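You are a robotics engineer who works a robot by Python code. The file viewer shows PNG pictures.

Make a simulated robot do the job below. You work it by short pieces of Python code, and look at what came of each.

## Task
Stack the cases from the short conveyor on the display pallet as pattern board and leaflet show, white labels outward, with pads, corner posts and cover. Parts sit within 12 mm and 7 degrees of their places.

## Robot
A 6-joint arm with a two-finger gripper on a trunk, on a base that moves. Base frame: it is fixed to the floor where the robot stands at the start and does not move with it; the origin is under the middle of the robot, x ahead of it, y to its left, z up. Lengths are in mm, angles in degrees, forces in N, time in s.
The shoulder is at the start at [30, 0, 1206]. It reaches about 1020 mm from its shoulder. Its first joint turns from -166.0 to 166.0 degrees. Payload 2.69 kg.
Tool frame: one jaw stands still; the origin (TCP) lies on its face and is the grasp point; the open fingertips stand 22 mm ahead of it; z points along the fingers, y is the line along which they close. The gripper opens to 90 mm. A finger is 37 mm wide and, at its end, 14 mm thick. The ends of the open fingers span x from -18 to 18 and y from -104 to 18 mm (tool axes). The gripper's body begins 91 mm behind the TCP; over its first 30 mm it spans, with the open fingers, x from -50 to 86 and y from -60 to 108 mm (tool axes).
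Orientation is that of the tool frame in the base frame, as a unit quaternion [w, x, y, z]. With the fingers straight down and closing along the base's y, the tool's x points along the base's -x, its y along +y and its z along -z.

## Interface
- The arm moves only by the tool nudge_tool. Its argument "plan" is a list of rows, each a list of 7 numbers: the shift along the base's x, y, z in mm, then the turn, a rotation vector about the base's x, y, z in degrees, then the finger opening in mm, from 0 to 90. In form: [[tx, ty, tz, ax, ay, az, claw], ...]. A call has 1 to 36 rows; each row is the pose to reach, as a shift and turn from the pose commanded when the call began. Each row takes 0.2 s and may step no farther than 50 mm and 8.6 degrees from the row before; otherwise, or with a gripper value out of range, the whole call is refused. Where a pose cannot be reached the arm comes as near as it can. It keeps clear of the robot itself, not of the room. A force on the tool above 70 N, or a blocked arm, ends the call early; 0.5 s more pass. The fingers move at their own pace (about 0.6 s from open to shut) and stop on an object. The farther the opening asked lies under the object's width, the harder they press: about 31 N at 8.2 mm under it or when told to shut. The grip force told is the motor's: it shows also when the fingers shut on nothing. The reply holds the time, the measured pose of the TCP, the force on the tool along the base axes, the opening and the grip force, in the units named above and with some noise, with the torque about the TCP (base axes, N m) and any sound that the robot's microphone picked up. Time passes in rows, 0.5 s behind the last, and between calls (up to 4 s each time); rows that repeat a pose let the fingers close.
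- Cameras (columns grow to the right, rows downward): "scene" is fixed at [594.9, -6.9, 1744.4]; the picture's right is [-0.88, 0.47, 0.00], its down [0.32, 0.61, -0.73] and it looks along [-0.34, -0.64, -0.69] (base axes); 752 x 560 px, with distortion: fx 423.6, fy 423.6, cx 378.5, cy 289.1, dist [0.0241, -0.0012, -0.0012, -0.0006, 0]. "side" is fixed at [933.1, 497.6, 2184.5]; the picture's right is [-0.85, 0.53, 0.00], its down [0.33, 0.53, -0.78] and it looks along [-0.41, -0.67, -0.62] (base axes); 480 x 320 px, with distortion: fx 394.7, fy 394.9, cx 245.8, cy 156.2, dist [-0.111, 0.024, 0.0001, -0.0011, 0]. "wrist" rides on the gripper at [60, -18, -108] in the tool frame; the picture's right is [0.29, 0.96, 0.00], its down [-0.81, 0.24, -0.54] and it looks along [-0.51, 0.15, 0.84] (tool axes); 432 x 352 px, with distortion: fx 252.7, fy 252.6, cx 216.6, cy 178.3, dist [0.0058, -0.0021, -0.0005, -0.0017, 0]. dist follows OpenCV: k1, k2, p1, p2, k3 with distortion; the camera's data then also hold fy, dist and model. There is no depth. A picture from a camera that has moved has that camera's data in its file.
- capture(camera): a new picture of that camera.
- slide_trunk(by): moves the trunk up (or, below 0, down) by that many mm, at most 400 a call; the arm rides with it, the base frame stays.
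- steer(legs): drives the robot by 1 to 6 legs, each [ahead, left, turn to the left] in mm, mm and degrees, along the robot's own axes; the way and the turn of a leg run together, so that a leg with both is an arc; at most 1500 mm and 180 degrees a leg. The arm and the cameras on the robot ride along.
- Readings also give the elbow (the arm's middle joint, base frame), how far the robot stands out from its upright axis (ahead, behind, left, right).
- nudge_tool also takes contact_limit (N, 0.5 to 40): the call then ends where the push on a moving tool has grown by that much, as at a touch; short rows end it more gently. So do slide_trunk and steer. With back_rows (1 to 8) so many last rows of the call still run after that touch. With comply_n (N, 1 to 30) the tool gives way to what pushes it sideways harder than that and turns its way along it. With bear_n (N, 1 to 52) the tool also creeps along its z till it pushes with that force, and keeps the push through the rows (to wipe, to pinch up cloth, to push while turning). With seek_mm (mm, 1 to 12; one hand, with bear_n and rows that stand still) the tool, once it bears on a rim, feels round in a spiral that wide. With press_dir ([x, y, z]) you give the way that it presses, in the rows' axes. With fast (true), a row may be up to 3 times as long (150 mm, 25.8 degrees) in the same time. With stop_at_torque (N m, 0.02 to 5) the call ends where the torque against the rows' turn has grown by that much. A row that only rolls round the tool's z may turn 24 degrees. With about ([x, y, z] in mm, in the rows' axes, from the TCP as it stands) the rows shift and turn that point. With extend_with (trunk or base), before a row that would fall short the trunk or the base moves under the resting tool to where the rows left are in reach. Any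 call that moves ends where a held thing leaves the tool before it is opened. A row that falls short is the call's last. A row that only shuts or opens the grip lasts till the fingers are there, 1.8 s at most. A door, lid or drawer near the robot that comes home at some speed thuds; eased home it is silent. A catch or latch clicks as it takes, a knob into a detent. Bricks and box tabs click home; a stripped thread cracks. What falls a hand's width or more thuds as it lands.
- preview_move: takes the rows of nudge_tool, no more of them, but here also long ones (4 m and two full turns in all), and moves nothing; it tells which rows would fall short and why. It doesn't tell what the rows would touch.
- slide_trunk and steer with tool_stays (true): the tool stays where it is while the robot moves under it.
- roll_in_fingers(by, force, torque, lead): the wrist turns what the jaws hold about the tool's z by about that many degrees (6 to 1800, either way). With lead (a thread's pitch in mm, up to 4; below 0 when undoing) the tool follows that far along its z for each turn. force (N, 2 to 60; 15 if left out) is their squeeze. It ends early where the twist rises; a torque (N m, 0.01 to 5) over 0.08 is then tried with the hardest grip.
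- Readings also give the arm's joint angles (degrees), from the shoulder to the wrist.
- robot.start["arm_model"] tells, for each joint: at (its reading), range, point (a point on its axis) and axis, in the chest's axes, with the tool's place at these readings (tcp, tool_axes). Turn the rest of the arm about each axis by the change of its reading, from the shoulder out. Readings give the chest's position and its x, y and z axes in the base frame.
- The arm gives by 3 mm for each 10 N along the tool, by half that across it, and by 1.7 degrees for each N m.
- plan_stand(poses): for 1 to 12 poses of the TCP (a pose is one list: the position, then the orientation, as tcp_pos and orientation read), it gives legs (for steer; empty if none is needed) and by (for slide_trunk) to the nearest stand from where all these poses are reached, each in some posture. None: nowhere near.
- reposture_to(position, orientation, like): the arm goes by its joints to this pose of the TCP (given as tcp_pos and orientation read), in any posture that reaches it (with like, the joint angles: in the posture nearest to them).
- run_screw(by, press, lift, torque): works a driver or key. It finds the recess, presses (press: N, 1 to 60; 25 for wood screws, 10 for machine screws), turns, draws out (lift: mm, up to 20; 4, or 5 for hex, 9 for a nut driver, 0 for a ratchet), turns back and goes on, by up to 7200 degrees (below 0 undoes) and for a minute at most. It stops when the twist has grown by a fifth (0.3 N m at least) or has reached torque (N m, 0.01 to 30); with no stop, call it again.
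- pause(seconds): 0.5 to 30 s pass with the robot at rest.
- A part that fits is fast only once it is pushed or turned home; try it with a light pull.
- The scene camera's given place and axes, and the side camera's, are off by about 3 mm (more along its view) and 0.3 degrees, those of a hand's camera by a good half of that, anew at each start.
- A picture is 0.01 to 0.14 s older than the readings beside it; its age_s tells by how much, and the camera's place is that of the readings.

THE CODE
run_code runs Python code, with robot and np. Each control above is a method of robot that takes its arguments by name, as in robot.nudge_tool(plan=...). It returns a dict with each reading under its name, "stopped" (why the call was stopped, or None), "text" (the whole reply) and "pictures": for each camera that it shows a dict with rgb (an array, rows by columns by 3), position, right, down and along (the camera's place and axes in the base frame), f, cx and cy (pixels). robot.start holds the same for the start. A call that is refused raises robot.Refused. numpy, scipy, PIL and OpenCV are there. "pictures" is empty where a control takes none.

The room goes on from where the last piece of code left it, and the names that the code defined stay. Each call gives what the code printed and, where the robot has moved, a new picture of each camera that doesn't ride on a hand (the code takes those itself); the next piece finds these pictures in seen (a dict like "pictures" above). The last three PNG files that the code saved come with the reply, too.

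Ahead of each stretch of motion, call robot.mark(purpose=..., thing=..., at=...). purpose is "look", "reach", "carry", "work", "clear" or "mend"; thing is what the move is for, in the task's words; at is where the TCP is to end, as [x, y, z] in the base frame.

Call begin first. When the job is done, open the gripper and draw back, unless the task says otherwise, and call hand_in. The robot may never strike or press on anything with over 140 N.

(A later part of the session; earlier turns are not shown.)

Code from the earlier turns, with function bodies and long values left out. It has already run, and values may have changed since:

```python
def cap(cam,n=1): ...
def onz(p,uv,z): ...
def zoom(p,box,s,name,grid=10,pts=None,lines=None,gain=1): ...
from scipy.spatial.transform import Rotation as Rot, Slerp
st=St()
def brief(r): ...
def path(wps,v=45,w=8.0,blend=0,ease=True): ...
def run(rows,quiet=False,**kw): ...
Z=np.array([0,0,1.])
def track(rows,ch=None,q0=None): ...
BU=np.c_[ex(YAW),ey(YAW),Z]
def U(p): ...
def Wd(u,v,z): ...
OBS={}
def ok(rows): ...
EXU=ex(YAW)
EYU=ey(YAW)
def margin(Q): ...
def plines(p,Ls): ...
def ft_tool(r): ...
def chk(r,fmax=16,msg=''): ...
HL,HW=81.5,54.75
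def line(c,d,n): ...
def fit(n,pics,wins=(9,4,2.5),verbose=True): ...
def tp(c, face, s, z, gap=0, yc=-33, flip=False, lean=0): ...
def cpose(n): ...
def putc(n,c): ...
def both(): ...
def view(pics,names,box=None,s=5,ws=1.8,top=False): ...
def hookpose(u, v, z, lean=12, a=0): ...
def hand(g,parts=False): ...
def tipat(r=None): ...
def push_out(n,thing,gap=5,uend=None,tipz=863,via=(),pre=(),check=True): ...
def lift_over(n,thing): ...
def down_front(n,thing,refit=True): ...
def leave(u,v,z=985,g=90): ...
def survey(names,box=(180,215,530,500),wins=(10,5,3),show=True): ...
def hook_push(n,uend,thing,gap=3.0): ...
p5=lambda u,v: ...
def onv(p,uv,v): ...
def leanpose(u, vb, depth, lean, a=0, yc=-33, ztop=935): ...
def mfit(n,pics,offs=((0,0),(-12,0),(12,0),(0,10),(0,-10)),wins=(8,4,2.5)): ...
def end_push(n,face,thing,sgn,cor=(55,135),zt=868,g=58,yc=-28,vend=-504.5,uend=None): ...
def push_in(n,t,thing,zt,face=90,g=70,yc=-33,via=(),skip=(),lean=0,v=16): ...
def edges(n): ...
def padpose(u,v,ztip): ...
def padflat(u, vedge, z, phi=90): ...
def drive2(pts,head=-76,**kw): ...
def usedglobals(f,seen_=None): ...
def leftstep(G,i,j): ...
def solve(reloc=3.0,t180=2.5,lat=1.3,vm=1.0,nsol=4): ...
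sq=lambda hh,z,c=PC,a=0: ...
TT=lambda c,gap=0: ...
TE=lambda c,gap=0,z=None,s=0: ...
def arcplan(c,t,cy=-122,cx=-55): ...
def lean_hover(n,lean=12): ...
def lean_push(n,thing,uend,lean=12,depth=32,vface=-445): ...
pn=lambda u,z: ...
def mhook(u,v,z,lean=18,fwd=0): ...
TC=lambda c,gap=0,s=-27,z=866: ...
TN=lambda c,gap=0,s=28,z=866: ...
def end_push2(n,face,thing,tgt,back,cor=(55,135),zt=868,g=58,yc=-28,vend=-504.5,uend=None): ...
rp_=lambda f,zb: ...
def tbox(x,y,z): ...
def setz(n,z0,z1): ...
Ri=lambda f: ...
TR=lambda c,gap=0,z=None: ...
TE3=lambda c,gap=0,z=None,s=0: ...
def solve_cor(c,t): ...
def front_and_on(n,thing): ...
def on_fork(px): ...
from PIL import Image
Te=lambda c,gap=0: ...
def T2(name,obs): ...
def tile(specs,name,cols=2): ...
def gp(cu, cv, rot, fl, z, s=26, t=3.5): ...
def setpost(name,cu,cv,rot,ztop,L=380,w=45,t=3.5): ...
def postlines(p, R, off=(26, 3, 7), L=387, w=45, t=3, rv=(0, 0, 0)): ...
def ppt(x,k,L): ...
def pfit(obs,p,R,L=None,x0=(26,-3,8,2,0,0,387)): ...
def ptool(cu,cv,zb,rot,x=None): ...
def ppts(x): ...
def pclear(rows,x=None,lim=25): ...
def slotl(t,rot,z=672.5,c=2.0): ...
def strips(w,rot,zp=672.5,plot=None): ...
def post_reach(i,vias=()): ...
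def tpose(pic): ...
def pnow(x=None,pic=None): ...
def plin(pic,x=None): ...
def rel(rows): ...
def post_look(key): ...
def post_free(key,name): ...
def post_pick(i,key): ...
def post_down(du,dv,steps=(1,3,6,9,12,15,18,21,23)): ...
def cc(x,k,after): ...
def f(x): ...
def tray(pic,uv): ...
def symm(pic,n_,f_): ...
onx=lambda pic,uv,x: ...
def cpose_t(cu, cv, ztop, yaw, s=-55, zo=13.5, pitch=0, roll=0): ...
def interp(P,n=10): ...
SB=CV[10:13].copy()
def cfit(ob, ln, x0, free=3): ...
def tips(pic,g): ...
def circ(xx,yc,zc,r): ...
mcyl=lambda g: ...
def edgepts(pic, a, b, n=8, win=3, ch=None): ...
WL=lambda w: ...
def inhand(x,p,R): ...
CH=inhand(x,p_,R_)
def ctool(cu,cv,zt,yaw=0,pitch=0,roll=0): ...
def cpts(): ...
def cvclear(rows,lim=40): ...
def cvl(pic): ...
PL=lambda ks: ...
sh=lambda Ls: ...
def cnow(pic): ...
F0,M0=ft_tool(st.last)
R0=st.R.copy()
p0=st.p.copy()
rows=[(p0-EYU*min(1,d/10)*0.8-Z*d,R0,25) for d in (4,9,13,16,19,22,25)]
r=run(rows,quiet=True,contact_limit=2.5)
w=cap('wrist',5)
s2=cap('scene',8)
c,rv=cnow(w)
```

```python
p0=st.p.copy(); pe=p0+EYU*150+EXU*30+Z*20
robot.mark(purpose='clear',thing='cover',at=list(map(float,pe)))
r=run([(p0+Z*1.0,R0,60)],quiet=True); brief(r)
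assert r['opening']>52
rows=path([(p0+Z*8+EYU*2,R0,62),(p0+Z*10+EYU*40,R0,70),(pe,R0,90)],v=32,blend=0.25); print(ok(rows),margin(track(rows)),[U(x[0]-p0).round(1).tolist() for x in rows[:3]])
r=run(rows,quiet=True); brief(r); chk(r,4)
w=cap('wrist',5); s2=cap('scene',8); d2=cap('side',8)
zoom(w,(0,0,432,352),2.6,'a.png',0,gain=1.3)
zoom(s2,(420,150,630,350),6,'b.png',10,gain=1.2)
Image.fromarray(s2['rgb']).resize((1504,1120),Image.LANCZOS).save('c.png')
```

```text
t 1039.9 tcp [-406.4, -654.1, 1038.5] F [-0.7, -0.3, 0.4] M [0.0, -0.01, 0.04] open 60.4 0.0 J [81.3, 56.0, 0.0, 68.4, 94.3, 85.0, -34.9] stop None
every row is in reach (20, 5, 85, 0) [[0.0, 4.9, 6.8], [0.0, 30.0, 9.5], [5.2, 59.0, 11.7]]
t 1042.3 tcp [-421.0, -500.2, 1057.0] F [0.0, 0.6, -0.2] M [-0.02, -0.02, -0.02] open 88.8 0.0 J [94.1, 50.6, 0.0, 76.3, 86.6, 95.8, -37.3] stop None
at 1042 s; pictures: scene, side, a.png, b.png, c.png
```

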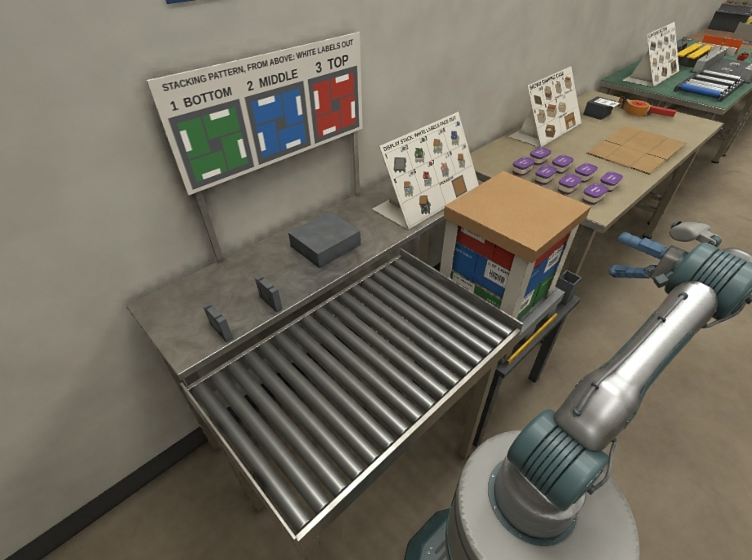

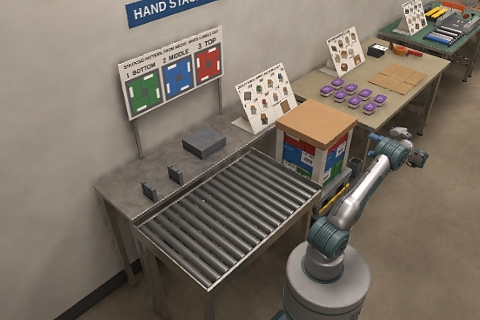

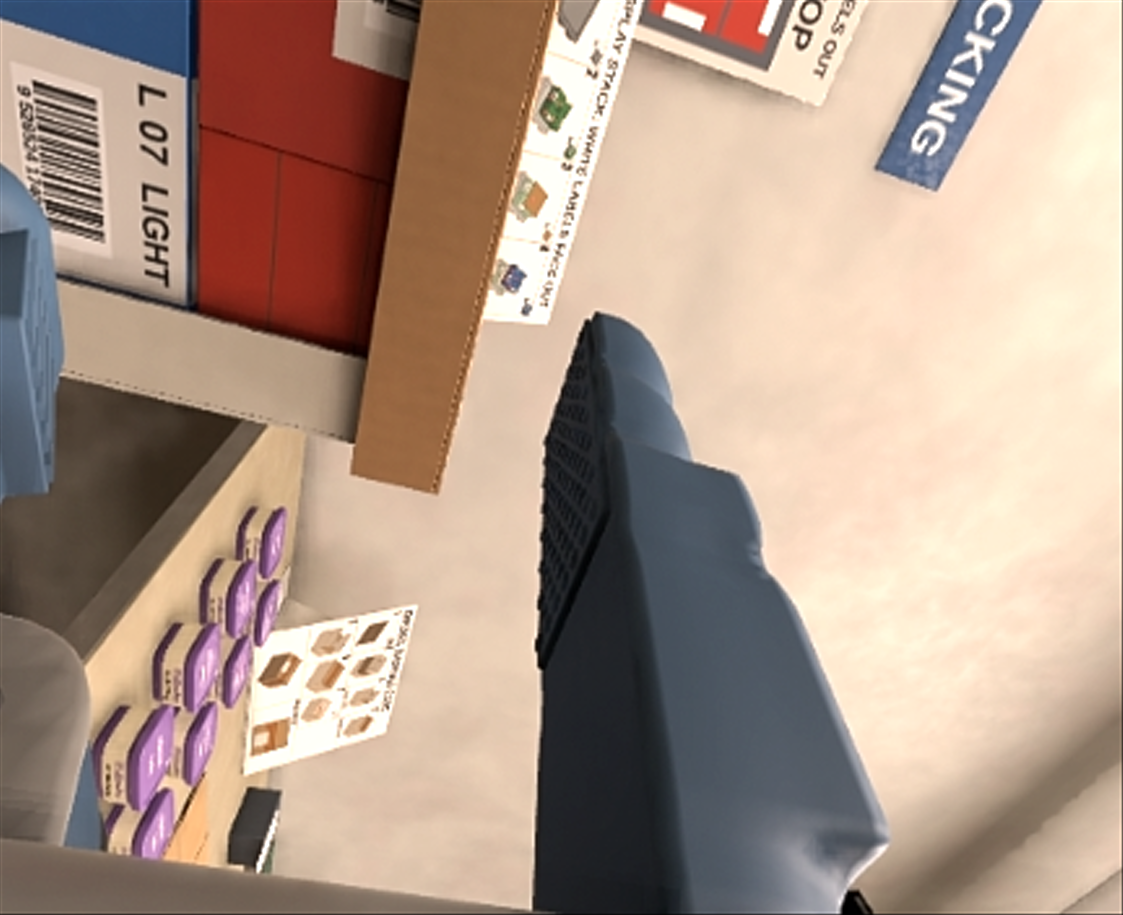

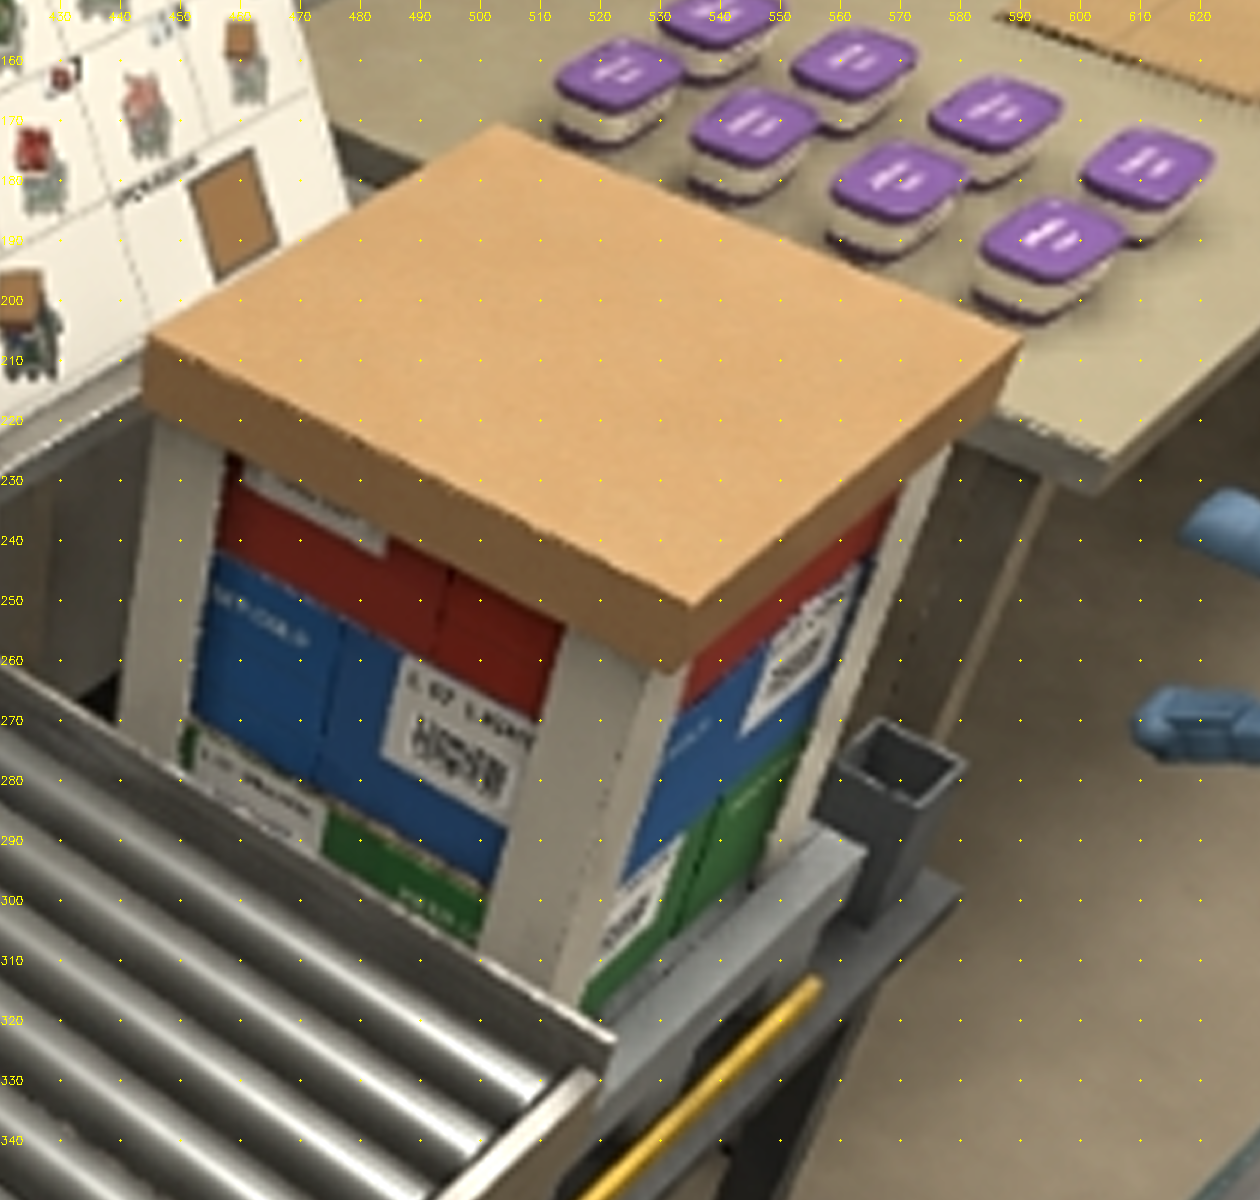

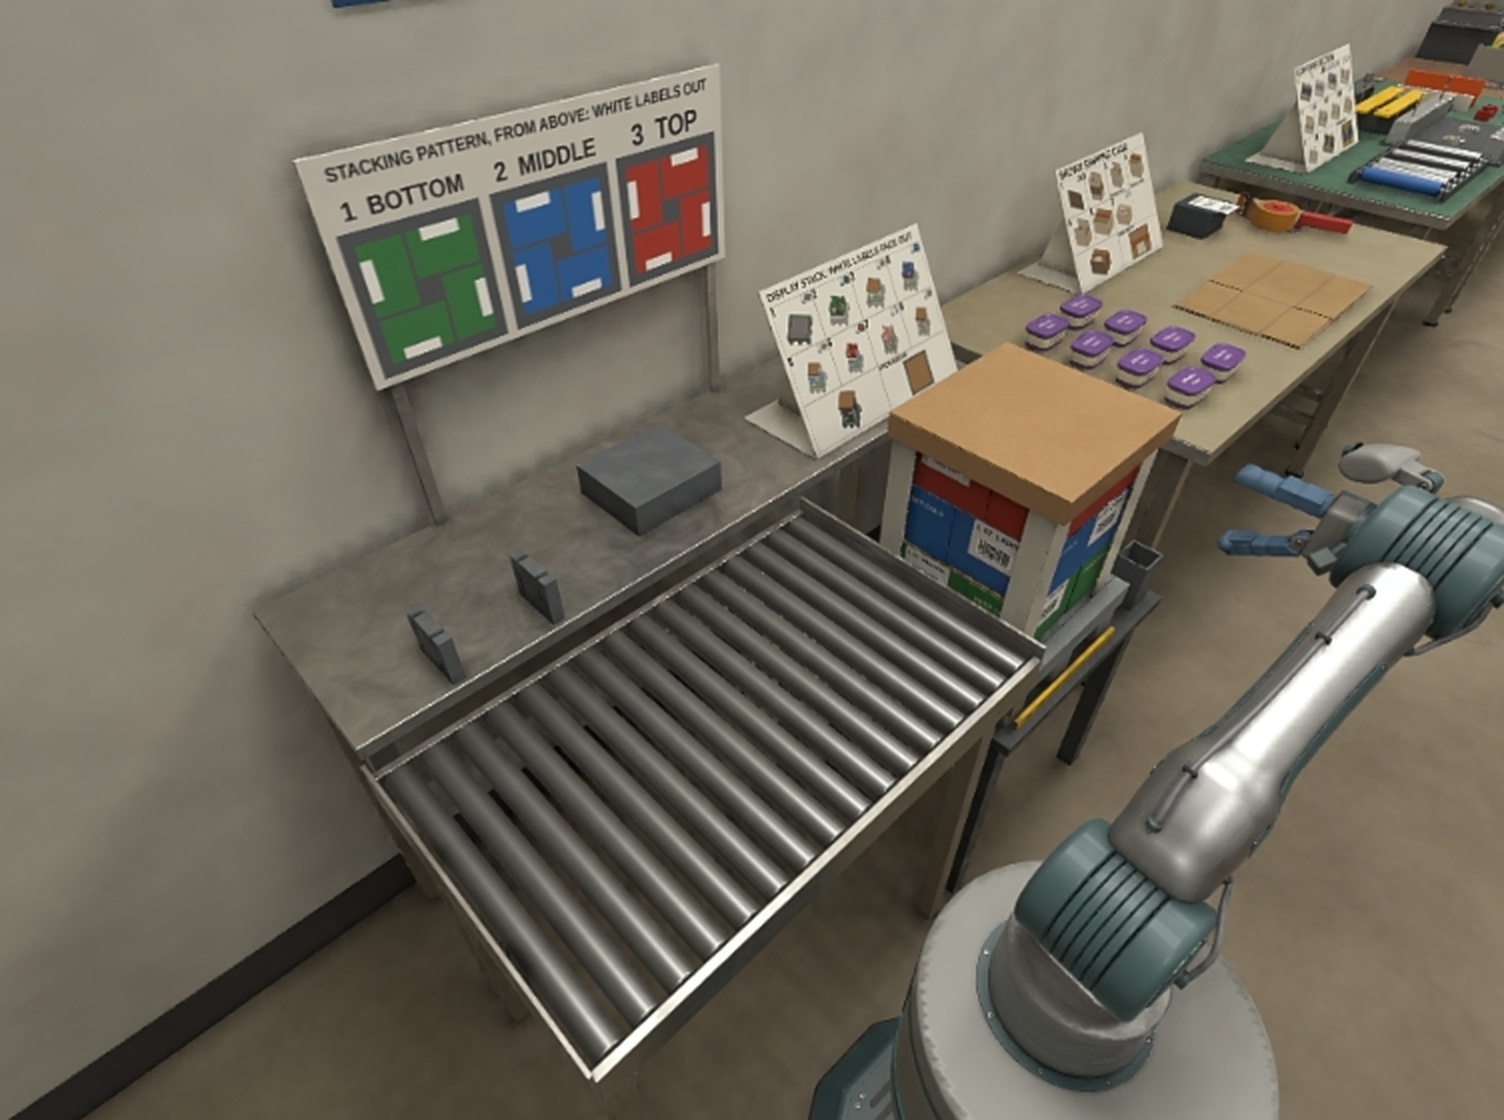

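```python
x,pt=cfit([(s2,(1,-1,1),(444.6,205.6)),(s2,(-1,-1,1),(503,170.3)),(s2,(-1,1,1),(590.3,206.4)),(s2,(1,1,1),(535,251)),(s2,(1,1,0),(531.3,262.7)),(s2,(1,-1,0),(443.3,216.8)),(w,(-1,1,0),(135,182.3)),(w,(-1,1,1),(169,189.8))],[(w,(-1,1,1),(1,1,1),[(214.5,2)]),(w,(-1,1,0),(1,1,0),[(162.3,2)])],np.array([-520,-681,0,1036,0,0]),free=6)
C0=np.array([-519.8,-681.4]); print('cover offset',(x[:2]-C0).round(1))
for k in ('00','03','11','22','01','20','12','23','02','10','13','21'):
    c=cpose(k); d=c[:2]-C0; lng=abs(((c[2]+90)%180)-90)<45; nom=np.sign(d)*(138-np.array([HL,HW] if lng else [HW,HL]))
    print(k,'off %.1f mm'%np.linalg.norm(d-nom),'yaw %.1f'%((c[2]+45)%90-45))
for k in ('pad1','pad2'): print(k,'off %.1f mm'%np.linalg.norm(OBS[k][0][:2]-C0))
print(st.last['text'])
```

```text
cover [-520.8 -681.7   -0.2 1033.9    0.1    0.2] res [ 0.1 -0.2  0.3  0.2  0.5 -0.6  0.2 -0.3  0.1  0.1 -0.   0.2  0.2 -0.3 -0.2 -0.1  0.5 -0.3]
cover offset [-1.  -0.3]
00 off 6.4 mm yaw 0.0
03 off 5.4 mm yaw 0.0
11 off 0.9 mm yaw 0.2
22 off 1.8 mm yaw 0.2
01 off 6.0 mm yaw -1.3
20 off 7.0 mm yaw 0.0
12 off 4.0 mm yaw 0.2
23 off 5.4 mm yaw 0.0
02 off 6.8 mm yaw 0.3
10 off 6.9 mm yaw 0.0
13 off 4.6 mm yaw 0.0
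21 off 3.9 mm yaw 0.0
pad1 off 2.2 mm
pad2 off 2.3 mm
time: 1042.3
tcp_pos: [-421.0, -500.2, 1057.0]
orientation: [0.705, 0.695, 0.102, 0.102]
force: [0.0, 0.6, -0.2]
ft_torque: [-0.02, -0.02, -0.02]
opening: 88.8
grip_force: 0.0
joint angles: [94.1, 50.6, 0.0, 76.3, 86.6, 95.8, -37.3]
elbow: [-165.2, -216.1, 1254.4]
joints allow a turn about the tool's z of: [210.0, -130.0]
trunk travel left (down, up): [-93.0, 447.0]
robot x, y, heading: [160.8, -131.0, -75.8]
stands out: [270.0, 270.0, 270.0, 721.0]
chest position: [155.6, -129.4, 1023.0]
chest axes: [[0.243, -0.97, -0.0004], [0.97, 0.243, 0.0035], [-0.0033, -0.0012, 1.0]]
stops so far: 1, the hardest at 90 N
at 1042 s; pictures: none, as the robot has not moved
```

Request:
hand_in()

```text
Handed in.
```

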